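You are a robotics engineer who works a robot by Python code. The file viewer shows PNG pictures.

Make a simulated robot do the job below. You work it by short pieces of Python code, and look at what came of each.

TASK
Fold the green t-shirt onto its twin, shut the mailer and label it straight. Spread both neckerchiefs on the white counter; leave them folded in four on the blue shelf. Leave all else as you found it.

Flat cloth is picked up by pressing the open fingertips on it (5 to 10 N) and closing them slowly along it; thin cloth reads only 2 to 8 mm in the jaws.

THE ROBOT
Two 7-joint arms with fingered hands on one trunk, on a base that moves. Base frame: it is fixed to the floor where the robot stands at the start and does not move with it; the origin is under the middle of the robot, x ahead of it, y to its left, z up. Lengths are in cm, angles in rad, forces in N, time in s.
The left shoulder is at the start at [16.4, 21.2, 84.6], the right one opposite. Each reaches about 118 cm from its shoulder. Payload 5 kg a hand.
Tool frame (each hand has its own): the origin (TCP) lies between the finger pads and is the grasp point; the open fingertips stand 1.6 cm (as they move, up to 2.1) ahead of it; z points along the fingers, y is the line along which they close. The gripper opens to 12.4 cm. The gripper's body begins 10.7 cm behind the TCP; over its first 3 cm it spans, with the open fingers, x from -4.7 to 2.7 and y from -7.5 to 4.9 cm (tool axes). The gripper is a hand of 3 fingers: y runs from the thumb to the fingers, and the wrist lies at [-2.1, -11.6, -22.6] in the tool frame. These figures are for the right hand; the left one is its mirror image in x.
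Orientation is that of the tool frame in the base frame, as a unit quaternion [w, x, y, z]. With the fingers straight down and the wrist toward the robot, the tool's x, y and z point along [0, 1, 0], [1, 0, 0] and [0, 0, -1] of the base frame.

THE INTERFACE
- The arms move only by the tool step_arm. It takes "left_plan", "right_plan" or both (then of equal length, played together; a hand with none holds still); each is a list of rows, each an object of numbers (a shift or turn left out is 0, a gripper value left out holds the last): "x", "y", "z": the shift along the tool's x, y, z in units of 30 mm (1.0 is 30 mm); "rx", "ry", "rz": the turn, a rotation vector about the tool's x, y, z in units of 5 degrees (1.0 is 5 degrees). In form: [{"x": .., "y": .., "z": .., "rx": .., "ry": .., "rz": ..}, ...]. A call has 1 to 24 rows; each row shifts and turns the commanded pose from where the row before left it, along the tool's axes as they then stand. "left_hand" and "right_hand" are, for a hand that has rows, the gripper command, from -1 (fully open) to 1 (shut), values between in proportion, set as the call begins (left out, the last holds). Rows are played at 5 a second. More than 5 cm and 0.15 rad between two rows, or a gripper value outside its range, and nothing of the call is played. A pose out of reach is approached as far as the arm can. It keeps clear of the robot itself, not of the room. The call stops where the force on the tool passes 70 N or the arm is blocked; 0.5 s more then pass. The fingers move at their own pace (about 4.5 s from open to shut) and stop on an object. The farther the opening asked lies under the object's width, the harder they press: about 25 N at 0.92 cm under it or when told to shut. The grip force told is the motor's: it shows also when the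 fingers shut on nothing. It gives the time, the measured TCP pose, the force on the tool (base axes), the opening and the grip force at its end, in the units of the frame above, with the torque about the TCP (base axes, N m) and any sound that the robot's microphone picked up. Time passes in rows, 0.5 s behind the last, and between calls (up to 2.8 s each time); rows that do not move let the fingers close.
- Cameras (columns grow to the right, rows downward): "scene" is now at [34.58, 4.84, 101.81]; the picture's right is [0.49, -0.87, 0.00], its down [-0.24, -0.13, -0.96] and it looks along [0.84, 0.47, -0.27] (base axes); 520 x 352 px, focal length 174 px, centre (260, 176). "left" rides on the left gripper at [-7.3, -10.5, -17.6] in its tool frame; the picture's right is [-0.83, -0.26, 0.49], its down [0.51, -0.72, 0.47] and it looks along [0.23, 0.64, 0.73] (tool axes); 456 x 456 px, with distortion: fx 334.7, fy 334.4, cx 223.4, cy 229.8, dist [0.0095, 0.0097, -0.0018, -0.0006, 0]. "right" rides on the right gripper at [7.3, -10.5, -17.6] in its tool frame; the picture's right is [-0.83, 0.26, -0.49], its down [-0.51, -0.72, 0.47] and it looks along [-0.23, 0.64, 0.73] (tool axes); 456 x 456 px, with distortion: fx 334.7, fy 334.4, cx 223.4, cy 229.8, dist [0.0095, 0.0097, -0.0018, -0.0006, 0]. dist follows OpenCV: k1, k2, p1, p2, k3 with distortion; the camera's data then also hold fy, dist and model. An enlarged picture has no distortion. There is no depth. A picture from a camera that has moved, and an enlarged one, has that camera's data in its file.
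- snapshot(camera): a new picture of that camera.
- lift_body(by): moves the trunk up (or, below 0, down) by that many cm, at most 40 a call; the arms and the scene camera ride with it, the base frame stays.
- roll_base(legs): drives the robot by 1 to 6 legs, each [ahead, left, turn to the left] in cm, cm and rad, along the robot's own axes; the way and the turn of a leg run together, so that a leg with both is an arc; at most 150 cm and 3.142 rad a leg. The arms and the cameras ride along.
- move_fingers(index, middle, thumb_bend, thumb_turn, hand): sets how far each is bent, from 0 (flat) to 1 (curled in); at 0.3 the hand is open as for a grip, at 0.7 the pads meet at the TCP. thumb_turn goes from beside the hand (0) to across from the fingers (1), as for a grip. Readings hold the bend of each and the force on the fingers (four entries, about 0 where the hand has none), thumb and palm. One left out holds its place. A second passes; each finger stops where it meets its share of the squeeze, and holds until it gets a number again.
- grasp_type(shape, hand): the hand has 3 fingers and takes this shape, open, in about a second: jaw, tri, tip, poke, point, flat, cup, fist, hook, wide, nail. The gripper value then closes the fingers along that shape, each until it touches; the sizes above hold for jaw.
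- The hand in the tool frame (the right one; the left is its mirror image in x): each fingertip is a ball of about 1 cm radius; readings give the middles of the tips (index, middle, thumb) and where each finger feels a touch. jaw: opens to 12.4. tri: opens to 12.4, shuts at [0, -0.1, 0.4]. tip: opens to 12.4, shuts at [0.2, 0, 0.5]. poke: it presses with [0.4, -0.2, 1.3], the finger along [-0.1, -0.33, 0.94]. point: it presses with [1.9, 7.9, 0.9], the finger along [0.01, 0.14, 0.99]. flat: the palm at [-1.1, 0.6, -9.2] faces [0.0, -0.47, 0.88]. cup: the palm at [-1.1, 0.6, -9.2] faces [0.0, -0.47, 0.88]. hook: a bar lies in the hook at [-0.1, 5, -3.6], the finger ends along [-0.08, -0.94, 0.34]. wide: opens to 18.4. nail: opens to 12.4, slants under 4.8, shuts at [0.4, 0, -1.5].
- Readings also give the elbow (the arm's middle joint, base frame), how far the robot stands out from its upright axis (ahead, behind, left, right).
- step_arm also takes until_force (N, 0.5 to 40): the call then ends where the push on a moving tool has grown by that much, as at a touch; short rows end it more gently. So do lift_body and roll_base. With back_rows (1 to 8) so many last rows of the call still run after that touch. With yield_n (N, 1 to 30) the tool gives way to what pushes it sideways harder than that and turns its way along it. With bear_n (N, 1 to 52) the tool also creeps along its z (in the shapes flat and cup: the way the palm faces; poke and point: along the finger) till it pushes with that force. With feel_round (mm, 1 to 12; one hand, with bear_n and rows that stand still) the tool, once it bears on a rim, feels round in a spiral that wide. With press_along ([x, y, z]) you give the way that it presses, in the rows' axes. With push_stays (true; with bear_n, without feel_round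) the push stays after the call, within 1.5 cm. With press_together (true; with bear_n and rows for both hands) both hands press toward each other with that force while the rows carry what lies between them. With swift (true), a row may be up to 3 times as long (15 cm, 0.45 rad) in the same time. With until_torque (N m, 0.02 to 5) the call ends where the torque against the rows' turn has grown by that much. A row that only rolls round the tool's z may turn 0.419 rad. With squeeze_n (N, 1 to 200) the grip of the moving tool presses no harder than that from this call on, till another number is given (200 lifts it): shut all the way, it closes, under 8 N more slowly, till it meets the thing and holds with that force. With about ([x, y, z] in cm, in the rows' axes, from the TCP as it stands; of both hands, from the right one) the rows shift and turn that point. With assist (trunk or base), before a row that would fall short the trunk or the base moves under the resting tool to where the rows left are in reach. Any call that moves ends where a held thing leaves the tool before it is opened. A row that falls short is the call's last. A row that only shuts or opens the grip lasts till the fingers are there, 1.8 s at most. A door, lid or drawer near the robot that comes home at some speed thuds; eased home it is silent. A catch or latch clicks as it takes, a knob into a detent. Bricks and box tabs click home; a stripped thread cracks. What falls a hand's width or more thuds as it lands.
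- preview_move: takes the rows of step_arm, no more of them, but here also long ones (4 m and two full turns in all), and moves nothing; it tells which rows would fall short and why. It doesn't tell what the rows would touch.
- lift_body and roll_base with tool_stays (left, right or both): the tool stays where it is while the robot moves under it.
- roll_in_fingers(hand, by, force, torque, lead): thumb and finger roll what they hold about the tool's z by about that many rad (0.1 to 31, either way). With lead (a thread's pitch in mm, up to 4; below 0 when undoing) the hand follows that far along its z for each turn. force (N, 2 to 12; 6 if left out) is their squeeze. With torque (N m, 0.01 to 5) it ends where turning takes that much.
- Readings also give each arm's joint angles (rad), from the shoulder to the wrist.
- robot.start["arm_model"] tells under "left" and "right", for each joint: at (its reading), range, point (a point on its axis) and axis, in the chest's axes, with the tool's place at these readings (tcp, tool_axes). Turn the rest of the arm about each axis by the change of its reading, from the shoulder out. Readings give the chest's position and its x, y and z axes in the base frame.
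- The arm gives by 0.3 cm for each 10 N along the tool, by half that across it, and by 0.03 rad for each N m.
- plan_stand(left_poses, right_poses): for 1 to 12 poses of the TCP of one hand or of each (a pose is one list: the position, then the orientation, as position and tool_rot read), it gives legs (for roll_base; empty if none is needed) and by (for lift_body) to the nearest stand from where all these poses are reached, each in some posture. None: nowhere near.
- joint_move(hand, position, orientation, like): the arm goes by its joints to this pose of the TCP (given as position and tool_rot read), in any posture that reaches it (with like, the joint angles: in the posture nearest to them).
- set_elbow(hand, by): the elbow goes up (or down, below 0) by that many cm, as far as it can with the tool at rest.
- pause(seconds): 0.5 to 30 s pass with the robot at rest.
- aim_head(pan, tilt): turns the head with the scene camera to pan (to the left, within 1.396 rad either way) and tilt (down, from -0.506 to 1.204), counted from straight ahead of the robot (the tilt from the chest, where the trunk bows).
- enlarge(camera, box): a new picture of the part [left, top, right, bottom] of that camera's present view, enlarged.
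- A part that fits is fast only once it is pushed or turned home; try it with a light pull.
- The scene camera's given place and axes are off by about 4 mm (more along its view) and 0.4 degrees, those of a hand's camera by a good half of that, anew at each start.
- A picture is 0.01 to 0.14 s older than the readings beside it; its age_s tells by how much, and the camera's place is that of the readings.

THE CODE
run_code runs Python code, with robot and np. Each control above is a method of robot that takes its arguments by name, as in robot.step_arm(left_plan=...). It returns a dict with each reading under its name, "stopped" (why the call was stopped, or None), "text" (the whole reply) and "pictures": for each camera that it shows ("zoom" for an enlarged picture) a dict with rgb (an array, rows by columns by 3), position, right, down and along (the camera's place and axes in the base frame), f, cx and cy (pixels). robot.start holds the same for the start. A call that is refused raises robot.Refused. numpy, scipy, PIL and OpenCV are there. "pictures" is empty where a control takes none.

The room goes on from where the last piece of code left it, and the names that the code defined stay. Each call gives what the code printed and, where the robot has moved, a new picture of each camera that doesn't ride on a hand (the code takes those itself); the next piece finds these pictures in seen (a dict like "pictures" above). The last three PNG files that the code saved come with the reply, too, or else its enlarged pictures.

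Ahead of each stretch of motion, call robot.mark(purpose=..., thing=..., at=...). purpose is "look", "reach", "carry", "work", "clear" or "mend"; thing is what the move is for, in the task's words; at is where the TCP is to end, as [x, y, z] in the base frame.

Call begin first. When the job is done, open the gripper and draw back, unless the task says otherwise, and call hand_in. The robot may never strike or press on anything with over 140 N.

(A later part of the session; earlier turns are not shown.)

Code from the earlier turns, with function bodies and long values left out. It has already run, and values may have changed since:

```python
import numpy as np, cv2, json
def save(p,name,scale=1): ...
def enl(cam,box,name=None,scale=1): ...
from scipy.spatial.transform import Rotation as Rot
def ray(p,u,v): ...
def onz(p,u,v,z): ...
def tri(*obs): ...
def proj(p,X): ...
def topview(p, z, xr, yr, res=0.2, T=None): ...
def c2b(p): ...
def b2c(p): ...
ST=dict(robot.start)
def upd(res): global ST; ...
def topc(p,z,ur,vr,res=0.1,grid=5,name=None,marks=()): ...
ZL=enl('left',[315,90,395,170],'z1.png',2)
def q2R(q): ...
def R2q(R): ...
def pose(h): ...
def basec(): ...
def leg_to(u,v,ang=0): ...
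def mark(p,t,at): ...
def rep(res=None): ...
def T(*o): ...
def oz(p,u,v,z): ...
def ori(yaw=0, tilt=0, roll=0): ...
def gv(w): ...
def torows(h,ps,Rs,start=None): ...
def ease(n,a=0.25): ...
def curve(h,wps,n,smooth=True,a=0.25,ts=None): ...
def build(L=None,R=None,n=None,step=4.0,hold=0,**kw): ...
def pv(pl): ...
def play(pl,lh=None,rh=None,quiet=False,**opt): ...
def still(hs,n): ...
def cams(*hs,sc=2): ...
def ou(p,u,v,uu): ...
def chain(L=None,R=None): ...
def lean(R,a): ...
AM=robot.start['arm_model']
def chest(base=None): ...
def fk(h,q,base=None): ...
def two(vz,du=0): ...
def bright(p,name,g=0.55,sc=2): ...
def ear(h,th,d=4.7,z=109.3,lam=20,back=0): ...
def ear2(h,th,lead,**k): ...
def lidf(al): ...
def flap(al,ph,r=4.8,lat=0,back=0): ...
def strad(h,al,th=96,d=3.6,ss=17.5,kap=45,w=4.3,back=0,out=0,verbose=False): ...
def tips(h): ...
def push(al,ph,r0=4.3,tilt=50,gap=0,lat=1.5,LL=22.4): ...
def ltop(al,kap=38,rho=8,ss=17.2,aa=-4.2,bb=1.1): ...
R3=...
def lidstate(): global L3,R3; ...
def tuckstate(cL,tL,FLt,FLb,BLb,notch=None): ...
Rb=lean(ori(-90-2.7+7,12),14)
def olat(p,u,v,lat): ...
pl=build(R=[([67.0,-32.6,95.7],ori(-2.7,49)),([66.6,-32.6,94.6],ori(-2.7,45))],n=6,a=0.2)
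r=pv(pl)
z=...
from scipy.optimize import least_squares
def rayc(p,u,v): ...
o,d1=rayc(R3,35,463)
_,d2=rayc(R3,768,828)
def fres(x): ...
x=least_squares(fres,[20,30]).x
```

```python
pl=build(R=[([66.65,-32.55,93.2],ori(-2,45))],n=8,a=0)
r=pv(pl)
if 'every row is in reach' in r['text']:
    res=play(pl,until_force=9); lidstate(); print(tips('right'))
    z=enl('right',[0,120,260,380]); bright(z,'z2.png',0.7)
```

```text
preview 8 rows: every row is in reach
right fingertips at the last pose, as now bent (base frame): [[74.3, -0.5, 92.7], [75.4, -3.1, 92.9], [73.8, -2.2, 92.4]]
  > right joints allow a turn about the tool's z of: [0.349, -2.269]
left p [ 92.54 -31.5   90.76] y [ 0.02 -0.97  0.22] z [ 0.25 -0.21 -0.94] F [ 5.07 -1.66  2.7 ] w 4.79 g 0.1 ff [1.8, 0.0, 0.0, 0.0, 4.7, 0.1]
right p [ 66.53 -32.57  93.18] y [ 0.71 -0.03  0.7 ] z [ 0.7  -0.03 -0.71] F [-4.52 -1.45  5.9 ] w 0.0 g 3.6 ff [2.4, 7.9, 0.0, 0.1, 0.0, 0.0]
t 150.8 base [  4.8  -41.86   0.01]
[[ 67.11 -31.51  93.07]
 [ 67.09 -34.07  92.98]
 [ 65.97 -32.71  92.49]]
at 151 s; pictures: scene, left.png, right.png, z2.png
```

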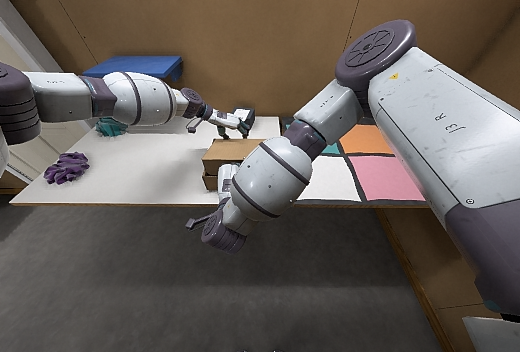

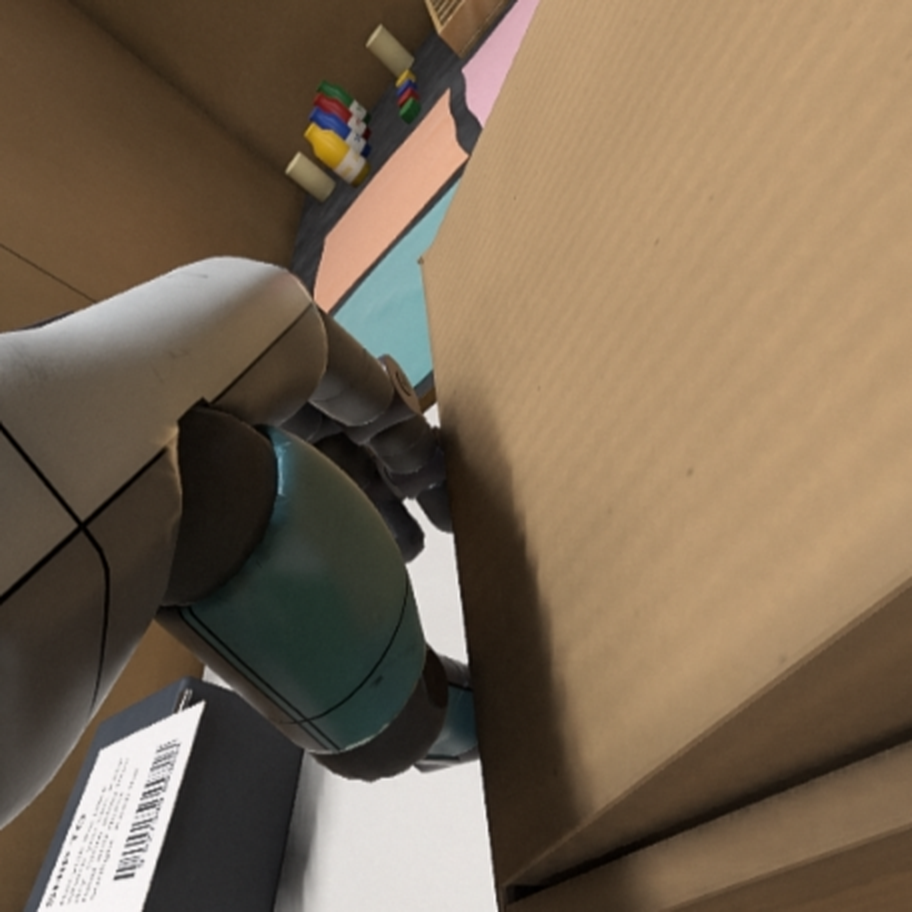

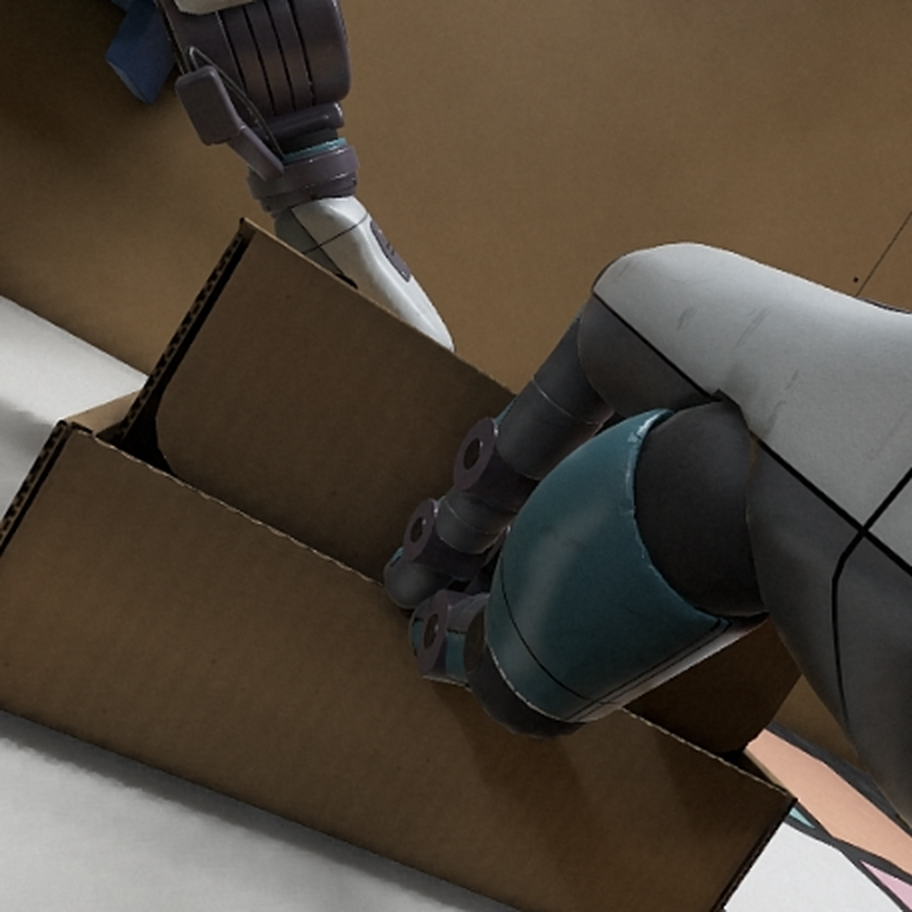

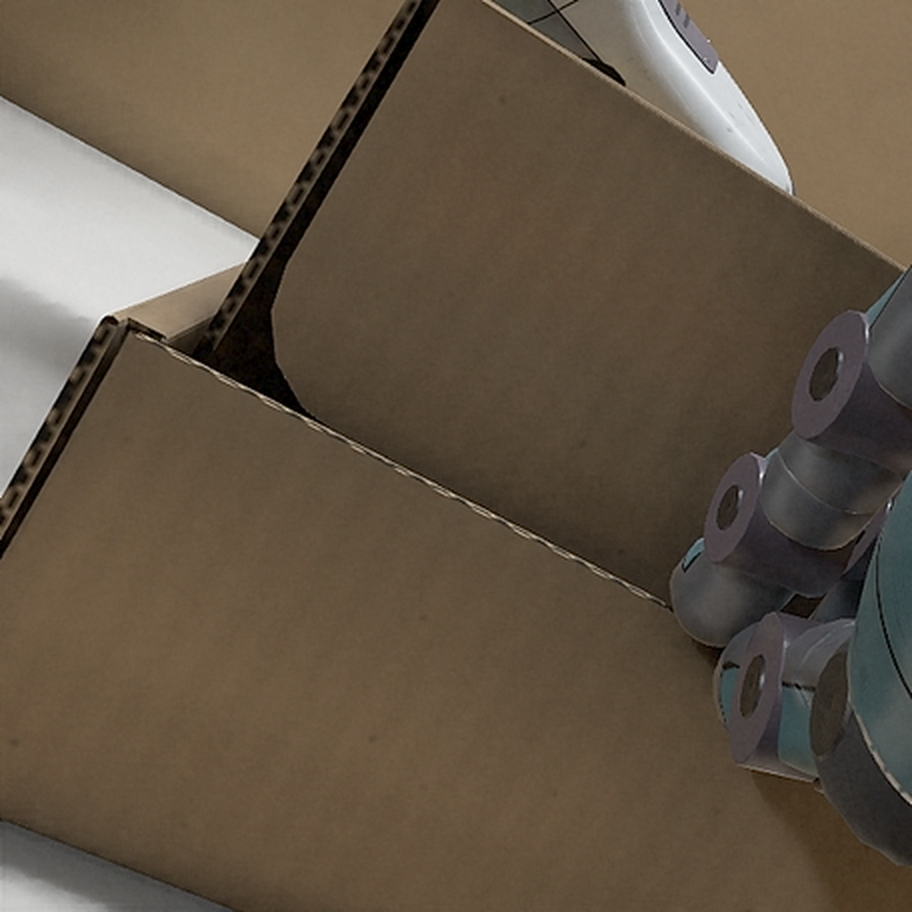

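```python
Rt=lean(ori(-90,3),6)
mark('work','mailer',[75.7,-29.5,94.3])
pl=build(L=[([93.7,-31.2,93.2],Rb),([89,-30,100],Rt),([79,-29.5,101.3],Rt),([76.8,-29.5,99.6],Rt)],step=2.6)
r=pv(pl)
if 'every row is in reach' in r['text']:
    res=play(pl)
    pl=build(L=[([76.2,-29.5,96.6],Rt)],n=6,a=0); r=pv(pl)
    res=play(pl,until_force=10); lidstate(); print(tips('left'))
```

```text
preview 14 rows: every row is in reach
left fingertips at the last pose, as now bent (base frame): [[82.7, 1.8, 98.9], [84.8, 2.8, 99.2], [80.6, 8.3, 98.8]]
  > left joints allow a turn about the tool's z of: [1.222, -0.524]
left p [ 76.67 -29.5   99.51] y [ 0.01 -1.    0.05] z [ 0.11 -0.05 -0.99] F [ 0.27 -2.77  3.  ] w 4.81 g 0.0 ff [1.4, 0.0, 0.0, 0.0, 2.0, 0.1]
right p [ 66.66 -32.51  93.13] y [ 0.71 -0.03  0.71] z [ 0.71 -0.02 -0.71] F [-2.04  0.83  4.4 ] w 0.0 g 2.9 ff [0.0, 8.7, 0.0, 0.1, 0.0, 0.1]
t 154.0 base [  4.82 -41.87   0.01]
preview 6 rows: every row is in reach
left fingertips at the last pose, as now bent (base frame): [[82.3, 1.5, 96.1], [84.4, 2.5, 96.3], [80.3, 8.2, 95.9]]
  > left joints allow a turn about the tool's z of: [1.222, -0.524]
left p [ 76.21 -29.5   96.96] y [-0.01 -1.    0.05] z [ 0.11 -0.05 -0.99] F [2.37 1.33 8.4 ] w 4.7 g 0.1 ff [0.0, 0.0, 0.0, 0.0, 8.4, 0.0]
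right p [ 66.43 -32.52  93.16] y [ 0.71 -0.03  0.71] z [ 0.71 -0.03 -0.71] F [-6.54  0.14  3.6 ] w 0.0 g 2.8 ff [0.0, 18.5, 0.0, 0.1, 0.1, 0.1]
t 155.7 base [  4.8  -41.86   0.01]
[[ 75.38 -32.9   96.52]
 [ 77.66 -32.87  96.84]
 [ 76.55 -26.02  96.46]]
at 156 s; pictures: scene, left.png, right.png
```

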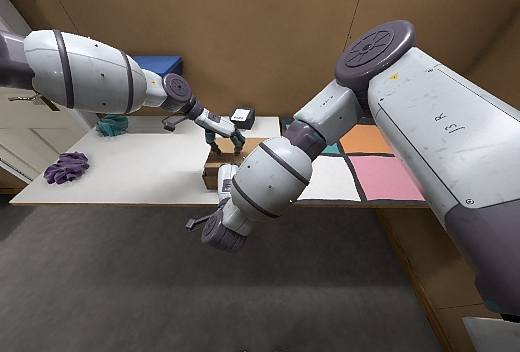

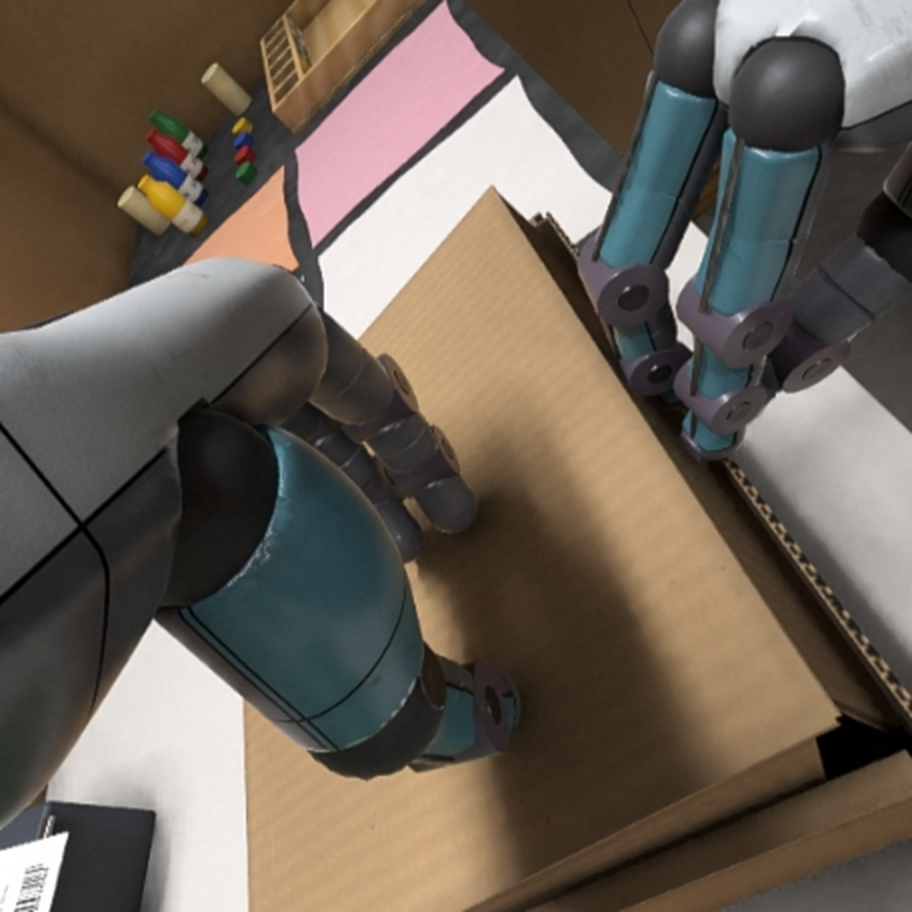

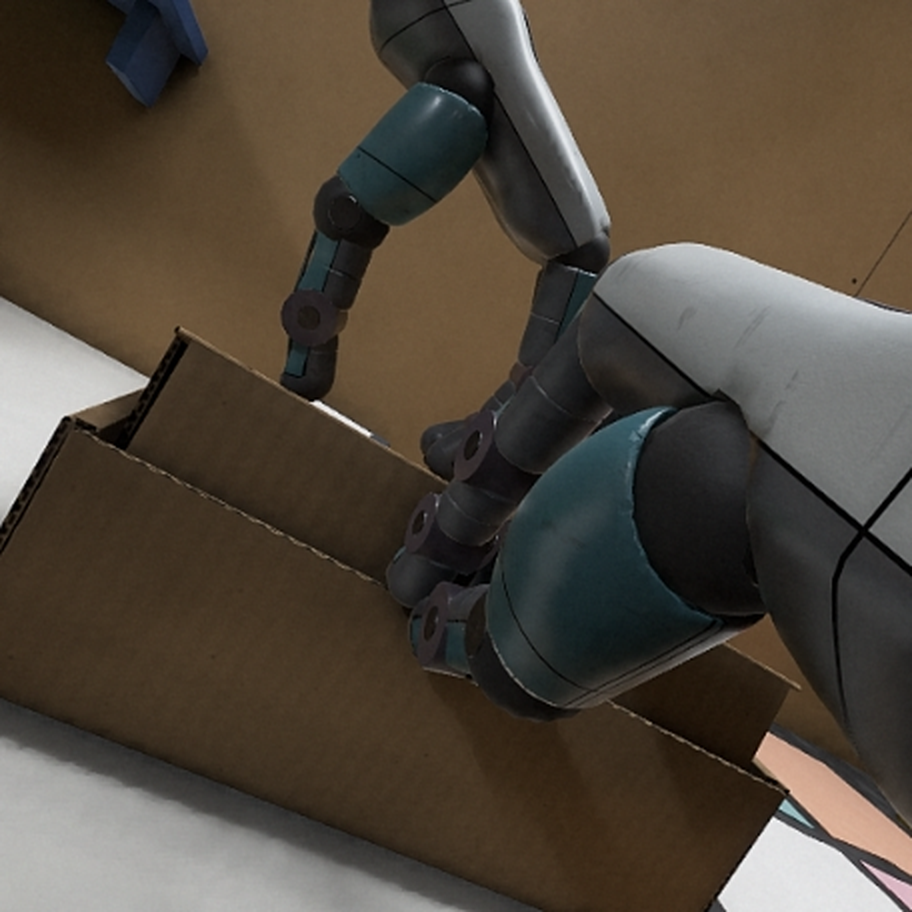

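```python
mark('clear','mailer',[66,-48,104])
pl=build(R=[([64.2,-32.7,94.6],ori(-2,44)),([63,-38,100],ori(5,36)),([68,-50,106],ori(20,30))],step=3); r=pv(pl)
if 'every row is in reach' in r['text']:
    res=play(pl,quiet=True)
    mark('work','mailer',[75.8,-29.5,93.8])
    pl=build(L=[([75.8,-29.5,93.3],lean(ori(-90,1),3))],n=9,a=0); r=pv(pl)
    res=play(pl,until_force=14); lidstate(); print(tips('left'))
    A=enl('scene',[165,110,315,220],'z1.png',2)
```

```text
preview 12 rows: every row is in reach
right fingertips at the last pose, as now bent (base frame): [[82.8, -15.8, 105.4], [84.6, -17.6, 105.4], [82.9, -17.5, 105.0]]
preview 9 rows: every row is in reach
left fingertips at the last pose, as now bent (base frame): [[81.9, 1.4, 92.9], [84.0, 2.4, 93.0], [79.7, 8.0, 92.9]]
STOPPED: stopped in row 9 (left hand): the force on the tool changed by as much as was asked; the commanded pose now lies on the row's line, as far along as the tool got
  > left joints allow a turn about the tool's z of: [1.047, -0.524]
  > stopped in row 9 (left hand): the force on the tool changed by as much as was asked; the commanded pose now lies on the row's line, as far along as the tool got
left p [ 75.94 -29.49  94.16] y [-0.   -1.    0.01] z [ 0.06 -0.01 -1.  ] F [ 1.03 -0.14  3.4 ] w 4.72 g 0.0 ff [0.0, 0.0, 0.0, 0.0, 3.6, 0.1]
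right p [ 68.47 -50.03 105.8 ] y [0.82 0.3  0.49] z [ 0.46  0.18 -0.87] F [-0.08 -0.18  0.1 ] w 0.0 g 3.0 ff [0.1, 0.0, 0.0, 0.0, 0.0, 0.0]
t 161.6 base [  4.82 -41.87   0.01]
[[ 75.12 -32.89  93.64]
 [ 77.41 -32.84  93.84]
 [ 75.92 -26.    93.68]]
at 162 s; pictures: scene, left.png, right.png, z1.png
```

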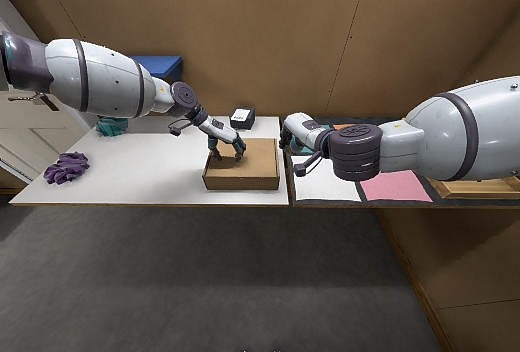

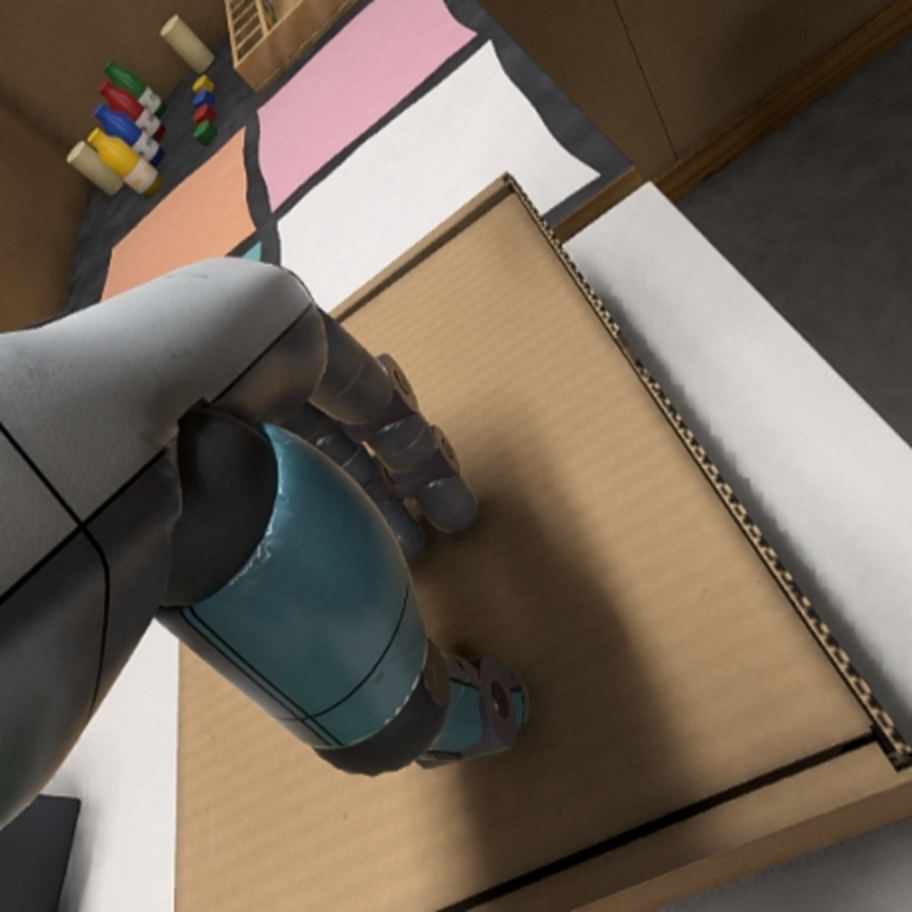

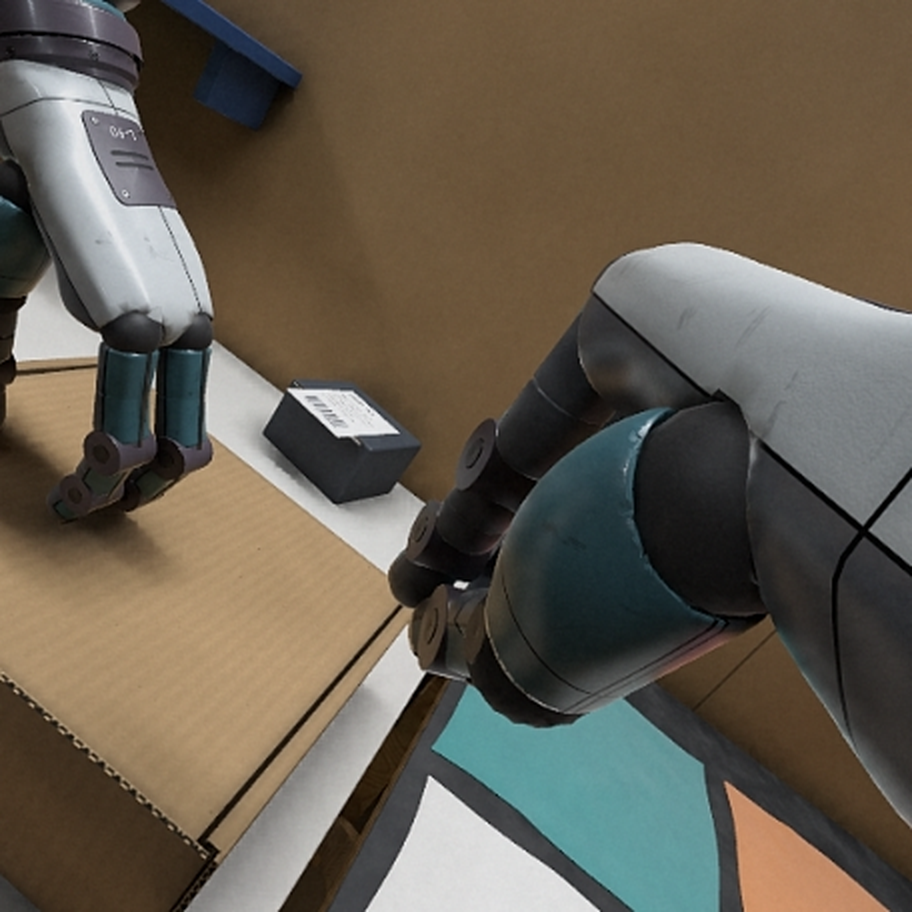

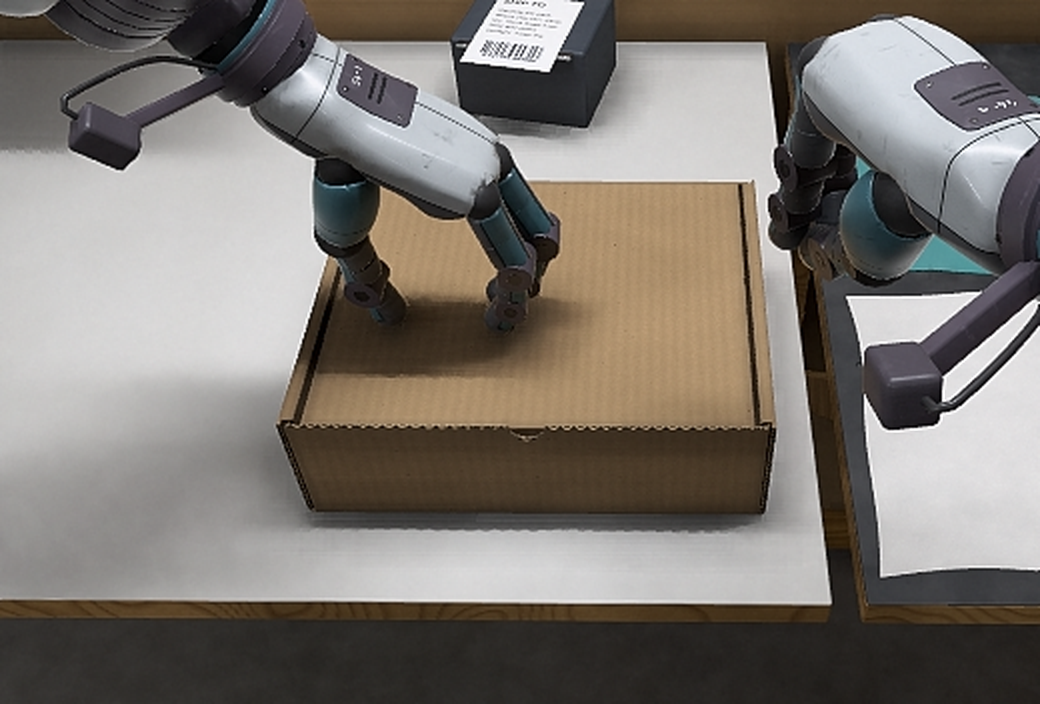

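```python
Z=enl('right',[125,175,215,265],'z1.png',2)
D2=enl('scene',[218,100,264,134],'z2.png',2)
```

```text
at 162 s; pictures: z1.png, z2.png
```

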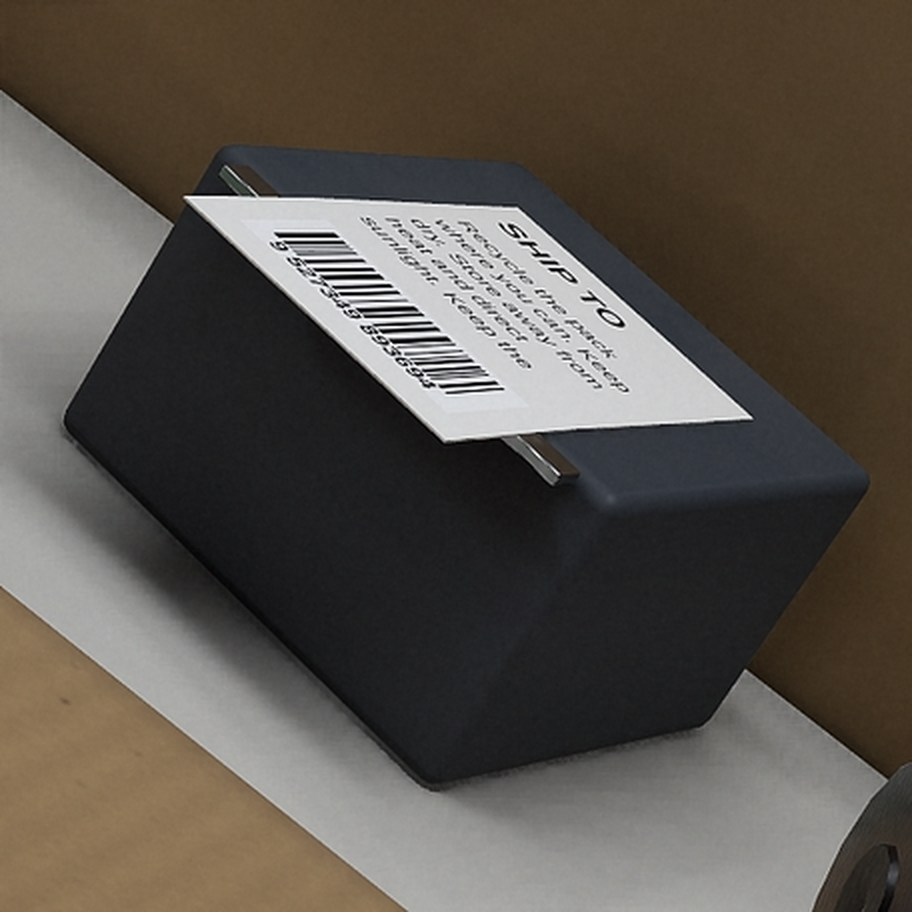

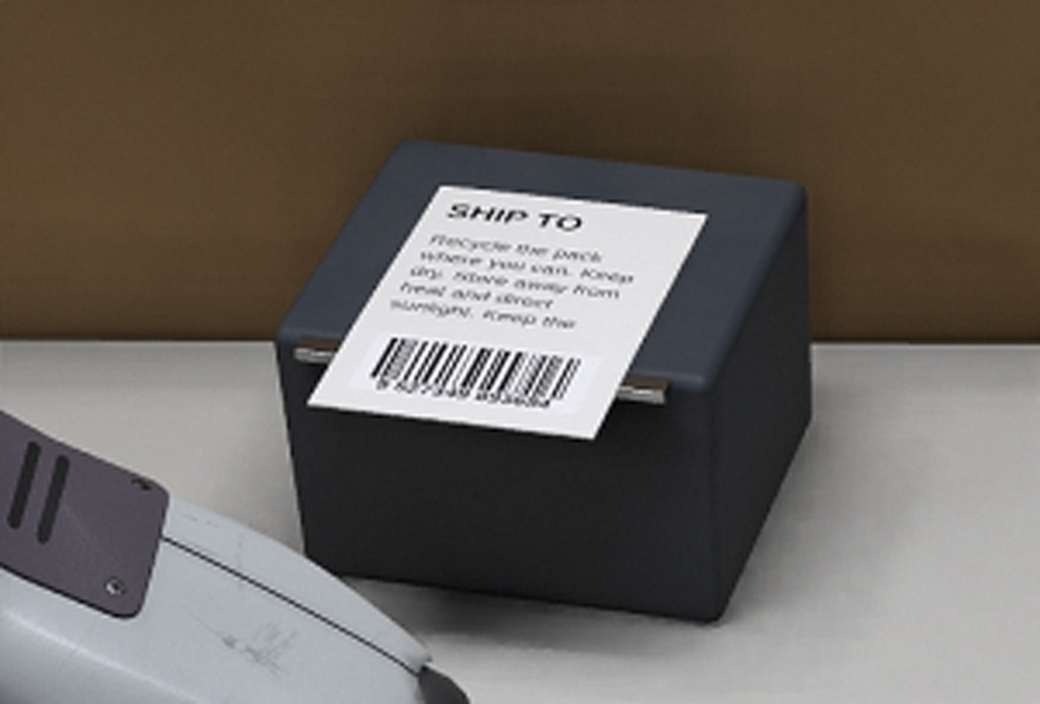

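```python
lab={}
for n,a,b_,c in[('NL',(307,405),(184,196),(519,601)),('NR',(594,438),(445,441),(771,383)),('FR',(707,214),(753,419),(438,210)),('FL',(440,186),(516,208),(205,412))]:
    X,e=T((D2,a[0]/2,a[1]/2),(Z,b_[0]/2,b_[1]/2),(ZL,c[0]/2,c[1]/2)); X2,e2=T((D2,a[0]/2,a[1]/2),(Z,b_[0]/2,b_[1]/2)); lab[n]=X; print(n,X,e,X2,e2, oz(Z,b_[0]/2,b_[1]/2,92.0))
print('bar',T((D2,664/2,392/2),(Z,556/2,478/2),(ZL,735/2,313/2)),T((D2,296/2,350/2),(Z,222/2,170/2),(ZL,410/2,592/2)))
print('bottom',oz(Z,430/2,788/2,84.1),oz(Z,63/2,425/2,84.1),oz(Z,703/2,728/2,84.1),oz(D2,718/2,622/2,84.1))
d=lab['NL']-lab['NR']; print(np.linalg.norm(d),np.degrees(np.arctan2(-d[0],d[1]))); d=lab['FL']-lab['NL']; print(np.linalg.norm(d),np.degrees(np.arctan2(d[1],d[0])))
for n,(u,v) in dict(FL=(277,424),FR=(775,426),BR=(752,181)).items(): print(n,oz(A,u/2,v/2,92.3))
```

```text
NL [107.7  -26.5   91.89] [0.51, 0.41, 0.85] [106.17 -26.67  92.26] [0.04, 0.04] [106.87 -26.43  92.  ]
NR [106.13 -33.82  91.93] [0.52, 0.38, 0.86] [104.77 -33.83  92.22] [0.05, 0.05] [105.37 -33.7   92.  ]
FR [117.07 -36.21  92.06] [0.61, 0.36, 0.92] [115.21 -36.2   92.45] [0.08, 0.08] [116.61 -35.99  92.  ]
FL [118.71 -28.87  91.99] [0.61, 0.43, 0.95] [116.65 -29.05  92.44] [0.05, 0.05] [118.01 -28.68  92.  ]
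bar (array([108.21, -35.46,  91.9 ]), [0.48, 0.41, 0.86]) (array([110.34, -25.9 ,  91.82]), [0.46, 0.48, 0.88])
bottom [109.42 -36.17  84.1 ] [111.83 -24.73  84.1 ] [119.95 -38.4   84.1 ] [108.99 -36.33  84.1 ]
7.490723982788062 -12.088700479867365
11.263924187828732 -12.168539647144398
FL [ 67.71 -20.55  92.3 ]
FR [ 67.61 -48.87  92.3 ]
BR [ 90.45 -48.92  92.3 ]
at 162 s; pictures: none, as the robot has not moved
```

```python
def ik(h,p,R,q0,base=None,w=1e-3):
    lo,hi=np.array(AM[h]['range']).T
    def res(q):
        pp,RRr,_=fk(h,q,base); return np.r_[pp-p,30*Rot.from_matrix(RRr@R.T).as_rotvec(),w*100*(q-q0)]
    s=least_squares(res,np.clip(q0,lo+1e-3,hi-1e-3),bounds=(lo,hi),max_nfev=60)
    return s.x,np.linalg.norm(s.fun[:6])
def iks(h,p,R,n=40,base=None,seed=0):
    lo,hi=np.array(AM[h]['range']).T; g=np.random.default_rng(seed); out=[]
    for i in range(n):
        q,e=ik(h,np.array(p,float),R,g.uniform(lo,hi),base)
        if e<0.1: out.append((np.min(np.minimum(q-lo,hi-q)),q,fk(h,q,base)[2][3]))
    out.sort(key=lambda x:-x[0]); return out
print(ST['left_joint angles'],ST['right_joint angles'])
for m,q,e in iks('left',[72,-2,108],ori(-30),40)[:12]: print('L',round(m,2),q,e)
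def upside(yaw,pitch):
    p=np.radians(pitch); z=np.array([np.cos(p),0,-np.sin(p)]); y=np.array([-np.sin(p),0,-np.cos(p)])
    return Rot.from_euler('z',yaw,degrees=True).as_matrix()@np.stack([np.cross(y,z),y,z],1)
for m,q,e in iks('right',[107,-30,92],upside(-12,18),30)[:6]: print('R',round(m,2),q,e)
m=AM['right']; print(np.array(m['tool_axes'])@np.array(m['axis'][6]))
```

```text
[-0.705, 2.456, 0.778, 1.709, -0.557, 0.625, 1.847] [2.417, 0.949, -2.173, 2.447, 0.208, -1.004, 1.742]
L 0.57 [ 1.74  1.37 -1.13  1.94  1.55 -1.09  0.04] [ 24.21  25.65 123.12]
L 0.57 [ 1.51  1.33 -0.86  1.94  1.51 -1.16  0.04] [ 24.65  25.32 120.46]
L 0.57 [-0.27  1.84  0.71  1.94  1.74 -0.82  0.01] [ 23.38  24.97 134.64]
L 0.57 [-0.01  2.    0.32  1.94  1.91 -0.63 -0.06] [ 23.83  22.52 142.44]
L 0.44 [ 0.06  2.13  0.16  1.94  2.09 -0.5  -0.17] [ 24.68  19.81 147.62]
L 0.35 [ 1.03  0.89 -0.05  1.94  1.21 -1.66 -0.07] [ 30.95  16.64 102.05]
L 0.25 [ 0.08  2.31 -0.    1.94 -0.62  0.35  2.64] [ 26.63  14.67 154.14]
L 0.22 [ 1.03  0.77  0.05  1.94  1.12 -1.78 -0.12] [33.2  12.91 98.62]
L 0.19 [-0.97  1.76  1.52  1.94  1.61 -1.    0.04] [ 23.75  25.79 126.95]
L 0.16 [ 2.73 -0.24  2.26  1.94 -1.48 -1.22 -2.11] [ 49.02 -29.25 153.99]
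L 0.07 [ 0.06  2.16  0.13  1.94 -1.    0.47  2.93] [ 24.95  19.03 148.81]
L 0.07 [ 0.06  2.5  -0.14  1.94  0.09  0.29  2.02] [ 29.26   8.51 159.09]
R 0.28 [ 1.95 -0.12 -1.89  0.72 -1.99  1.06  1.28] [ 58.49 -53.51 120.6 ]
R 0.24 [ 2.03 -0.16 -2.11  0.72 -1.77  0.97  1.31] [ 58.41 -52.18 123.53]
R 0.15 [ 1.53 -0.25 -0.66  0.72  0.02 -1.32 -2.28] [ 53.35 -48.85 106.13]
R 0.07 [ 1.48 -0.33 -0.42  0.72 -0.21 -1.31 -2.38] [ 51.7  -45.96 104.98]
R 0.04 [ 1.62 -0.17 -0.99  0.72 -2.82  1.3   1.  ] [ 55.41 -51.89 108.92]
R 0.0 [ 1.46 -0.4  -0.22  0.72 -0.4  -1.29 -2.47] [ 50.39 -43.42 104.73]
[0.  0.6 0.8]
at 162 s; pictures: none, as the robot has not moved
```

```python
mark('clear','mailer',[74,-12,108])
pl=build(L=[([75.8,-28.5,98],lean(ori(-90,1),3)),([74,-14,108],ori(-65))],step=3.5); r=pv(pl)
if 'every row is in reach' in r['text']:
    res=play(pl)
    q0=np.array(ST['left_joint angles']); print(q0)
    for tp,tR in(([74,2,108],ori(-40)),([76,6,110],ori(-30,10))):
        q1,e=ik('left',np.array(tp,float),tR,np.array([1.5,1.3,-0.86,1.94,1.5,-1.16,0.04])); print('goal',q1,e)
        for t in np.linspace(0,1,7):
            p,R,pts=fk('left',q0+t*(q1-q0)); print(round(t,2),p,'z',R[:,2],'elbow',pts[3],'wrist',pts[5])
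    A=enl('scene',[185,125,295,200],'z1.png',2)
```

```text
preview 9 rows: every row is in reach
left fingertips at the last pose, as now bent (base frame): [[75.1, 15.4, 107.2], [76.5, 17.2, 107.2], [70.2, 20.4, 107.2]]
  > left joints allow a turn about the tool's z of: [5.76, -0.524]
left p [ 73.96 -13.89 107.67] y [ 0.42 -0.91  0.01] z [ 0.   -0.01 -1.  ] F [ 0.87  0.7  -0.2 ] w 4.74 g 0.2 ff [0.1, 0.0, 0.0, 0.1, 0.1, 0.0]
right p [ 68.49 -50.07 105.78] y [0.82 0.3  0.49] z [ 0.46  0.17 -0.87] F [0.13 0.05 0.1 ] w 0.0 g 3.0 ff [0.0, 0.1, 0.1, 0.0, 0.1, 0.0]
t 163.8 base [  4.82 -41.87   0.01]
[-0.27  2.23  0.51  1.81 -0.58  0.68  2.19]
goal [ 1.5   1.3  -0.83  1.78  1.67 -1.2  -0.3 ] 0.00026844435841131284
0.0 [ 73.99 -13.89 107.66] z [ 0.   -0.01 -1.  ] elbow [ 34.07  16.34 146.05] wrist [ 71.    -2.22 130.07]
0.17 [ 80.81  -4.47 119.24] z [ 0.45 -0.16 -0.88] elbow [ 24.57  20.89 145.55] wrist [ 65.89   9.   134.84]
0.33 [ 83.37   9.81 126.88] z [ 0.73 -0.   -0.69] elbow [ 17.26  24.3  141.16] wrist [ 60.64  17.2  135.59]
0.5 [ 81.8  22.2 125.4] z [ 0.71  0.21 -0.67] elbow [ 13.6   26.44 134.41] wrist [ 57.64  21.62 133.33]
0.67 [ 79.51  24.8  116.84] z [ 0.5   0.23 -0.83] elbow [ 14.21  27.24 127.29] wrist [ 58.09  21.9  130.26]
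0.83 [ 77.61  16.09 109.13] z [ 0.23  0.1  -0.97] elbow [ 18.69  26.7  121.86] wrist [ 61.62  18.19 128.81]
1.0 [ 74.   2. 108.] z [-0.  0. -1.] elbow [ 25.8   24.87 119.76] wrist [ 66.5   11.08 130.55]
goal [ 1.45  1.4  -0.81  1.78  1.69 -0.97 -0.23] 0.00033090196100188726
0.0 [ 73.99 -13.89 107.66] z [ 0.   -0.01 -1.  ] elbow [ 34.07  16.34 146.05] wrist [ 71.    -2.22 130.07]
0.17 [ 80.05  -5.44 118.71] z [ 0.41 -0.17 -0.9 ] elbow [ 25.03  20.49 146.06] wrist [ 66.19   8.44 134.91]
0.33 [ 82.77   7.41 126.68] z [ 0.7  -0.06 -0.71] elbow [ 17.76  23.73 142.54] wrist [ 61.02  16.57 136.18]
0.5 [ 81.8   19.58 127.04] z [ 0.74  0.13 -0.66] elbow [ 13.53  25.95 136.68] wrist [ 57.56  21.49 134.54]
0.67 [ 79.8   24.23 120.37] z [ 0.59  0.19 -0.79] elbow [ 12.98  27.09 130.12] wrist [ 57.06  22.87 131.7 ]
0.83 [ 78.36  18.55 112.75] z [ 0.37  0.07 -0.93] elbow [ 15.99  27.15 124.6 ] wrist [ 59.53  20.73 129.72]
1.0 [ 76.   6. 110.] z [ 0.15 -0.09 -0.98] elbow [ 21.65  26.14 121.6 ] wrist [ 63.8   15.51 130.2 ]
at 164 s; pictures: scene, z1.png
```

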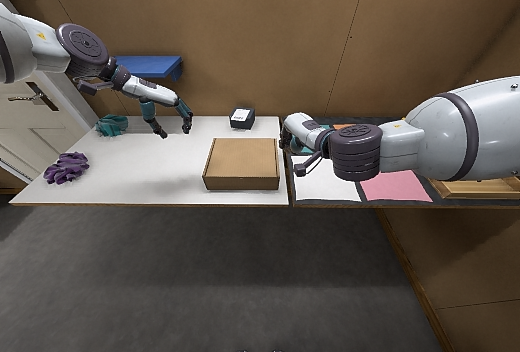

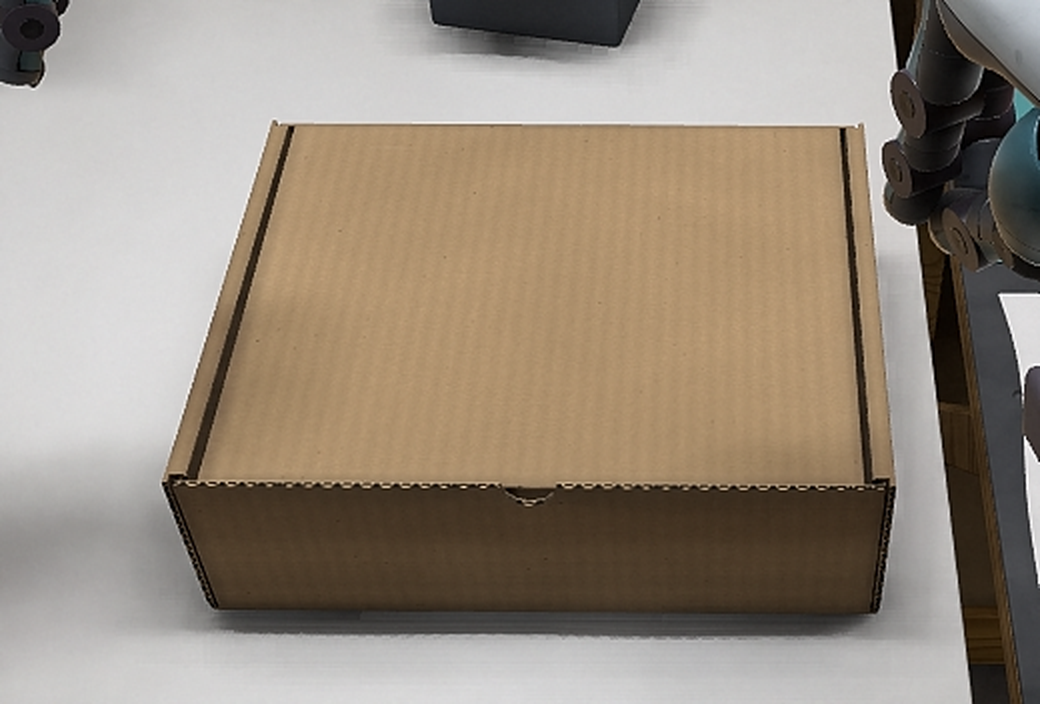

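```python
LIDPIC=A
for n,(u,v) in dict(FL=(164,481),FR=(894,486),BL=(274,122),BR=(862,124)).items(): print(n,oz(A,u/2,v/2,92.3))
mark('reach','label',[107,-30.3,92])
res=upd(robot.roll_base(legs=[leg_to(15,-31)])); rep(res)
pR,RR_=pose('right'); print(ST['right_joint angles'])
Rg=upside(-12,18)
ax=np.array([0,0.6,0.8])
for sg in(1,-1):
    Rend=Rg; 
    ws=[]
    # roll about the hand's last axis while blending to the goal
    rel=Rot.from_matrix((RR_@Rot.from_rotvec(sg*np.pi*ax).as_matrix()).T@Rg).as_rotvec()
    w0=pR+RR_@np.array([-2.1,-11.6,-22.6]); pg=np.array([99,-28.6,96.5]); w1=pg+Rg@np.array([-2.1,-11.6,-22.6])
    for t in np.linspace(0,1,9)[1:]:
        R=RR_@Rot.from_rotvec(sg*np.pi*t*ax).as_matrix()@Rot.from_rotvec(rel*t).as_matrix()
        w=w0+(w1-w0)*t+[0,0,9*np.sin(np.pi*t)]
        ws.append((w-R@np.array([-2.1,-11.6,-22.6]),R))
    print(sg,np.degrees(np.linalg.norm(rel)),[w[0].round(0).tolist() for w in ws]); chain(R=ws)
    if sg==1: WS1=ws
    else: WS2=ws
```

```text
FL [ 67.72 -20.6   92.3 ]
FR [ 67.52 -48.88  92.3 ]
BL [ 90.59 -20.83  92.3 ]
BR [ 90.48 -49.02  92.3 ]
left p [ 84.72  -3.17 107.4 ] y [ 0.42 -0.91  0.01] z [-0.   -0.01 -1.  ] F [ 0.93  1.55 -0.6 ] w 4.74 g 0.1 ff [0.0, 0.0, 0.1, 0.0, 0.0, 0.0]
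right p [ 79.11 -39.28 105.6 ] y [0.82 0.3  0.49] z [ 0.46  0.17 -0.87] F [0.86 0.92 0.  ] w 0.0 g 3.8 ff [0.0, 0.0, 0.0, 0.0, 0.1, 0.0]
t 165.3 base [ 14.93 -31.03  -0.  ]
[2.419, 0.949, -2.173, 2.445, 0.211, -1.004, 1.742]
1 44.15160846900414 [[82.0, -34.0, 111.0], [87.0, -30.0, 117.0], [91.0, -29.0, 122.0], [96.0, -30.0, 123.0], [99.0, -32.0, 121.0], [101.0, -33.0, 115.0], [100.0, -32.0, 106.0], [99.0, -29.0, 96.0]]
right hand would fall short: row 8 (row 8: joint 2, 7 at its end (1 is at the shoulder); short by 10.5 cm and 0.454 rad; another posture of the arm reaches the last pose; with assist the robot looks for a place from which the rows are in reach)
right fingertips at the last pose, as now bent (base frame): [[102.3, 14.1, 96.2], [101.7, 16.6, 96.1], [102.1, 15.3, 97.5]]
-1 44.15160846900413 [[82.0, -36.0, 109.0], [84.0, -32.0, 111.0], [86.0, -29.0, 111.0], [88.0, -26.0, 109.0], [89.0, -25.0, 106.0], [92.0, -26.0, 102.0], [95.0, -27.0, 99.0], [99.0, -29.0, 96.0]]
every row is in reach
right fingertips at the last pose, as now bent (base frame): [[102.3, 14.1, 96.2], [101.7, 16.6, 96.2], [102.1, 15.2, 97.5]]
at 165 s; pictures: scene
```

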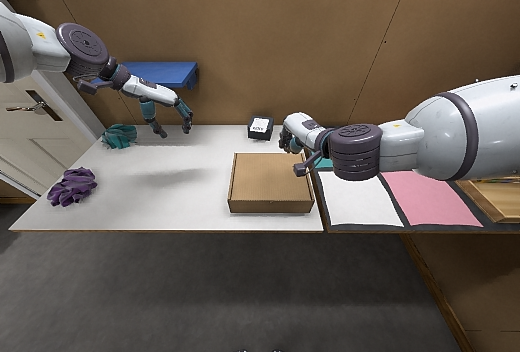

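```python
Rg=upside(-12,22); pg=np.array([102.8,-29.3,97.5])
rel=Rot.from_matrix((RR_@Rot.from_rotvec(-np.pi*ax).as_matrix()).T@Rg).as_rotvec()
w0=pR+RR_@np.array([-2.1,-11.6,-22.6]); w1=pg+Rg@np.array([-2.1,-11.6,-22.6]); ws=[]
for t in np.linspace(0,1,13)[1:]:
    R=RR_@Rot.from_rotvec(-np.pi*t*ax).as_matrix()@Rot.from_rotvec(rel*t).as_matrix()
    w=w0+(w1-w0)*t+[0,0,7*np.sin(np.pi*t)]
    ws.append((w-R@np.array([-2.1,-11.6,-22.6]),R))
print([w[0].round(0).tolist() for w in ws])
pl=build(R=ws,step=4,a=0.1); r=pv(pl)
if 'every row is in reach' in r['text']:
    res=play(pl,rh=gv(3.5)); lidstate(); print(ST['right_joint angles'])
    A=enl('scene',[200,95,320,180],'z1.png',2)
```

```text
[[82.0, -37.0, 108.0], [84.0, -34.0, 109.0], [86.0, -32.0, 110.0], [87.0, -29.0, 111.0], [89.0, -27.0, 110.0], [90.0, -26.0, 109.0], [91.0, -25.0, 107.0], [93.0, -25.0, 104.0], [95.0, -25.0, 102.0], [97.0, -26.0, 100.0], [100.0, -28.0, 98.0], [103.0, -29.0, 98.0]]
preview 22 rows: every row is in reach
right fingertips at the last pose, as now bent (base frame): [[106.0, 15.0, 97.2], [105.4, 17.5, 97.1], [105.9, 16.2, 98.5]]
  > right joints allow a turn about the tool's z of: [5.585, -2.269]
left p [ 84.41  -3.37 107.72] y [ 0.42 -0.91  0.01] z [ 0.   -0.01 -1.  ] F [ 0.95  0.88 -0.3 ] w 4.74 g 0.0 ff [0.1, 0.0, 0.1, 0.1, 0.0, 0.0]
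right p [102.5  -29.46  97.82] y [-0.36  0.08 -0.93] z [ 0.91 -0.19 -0.37] F [ 0.52  0.64 -0.1 ] w 3.61 g 0.1 ff [0.0, 0.0, 0.1, 0.0, 0.0, 0.0]
t 171.4 base [ 14.96 -30.99  -0.  ]
[2.316, 0.202, -2.159, 1.543, 1.288, -1.045, -1.454]
at 171 s; pictures: scene, left.png, right.png, z1.png
```

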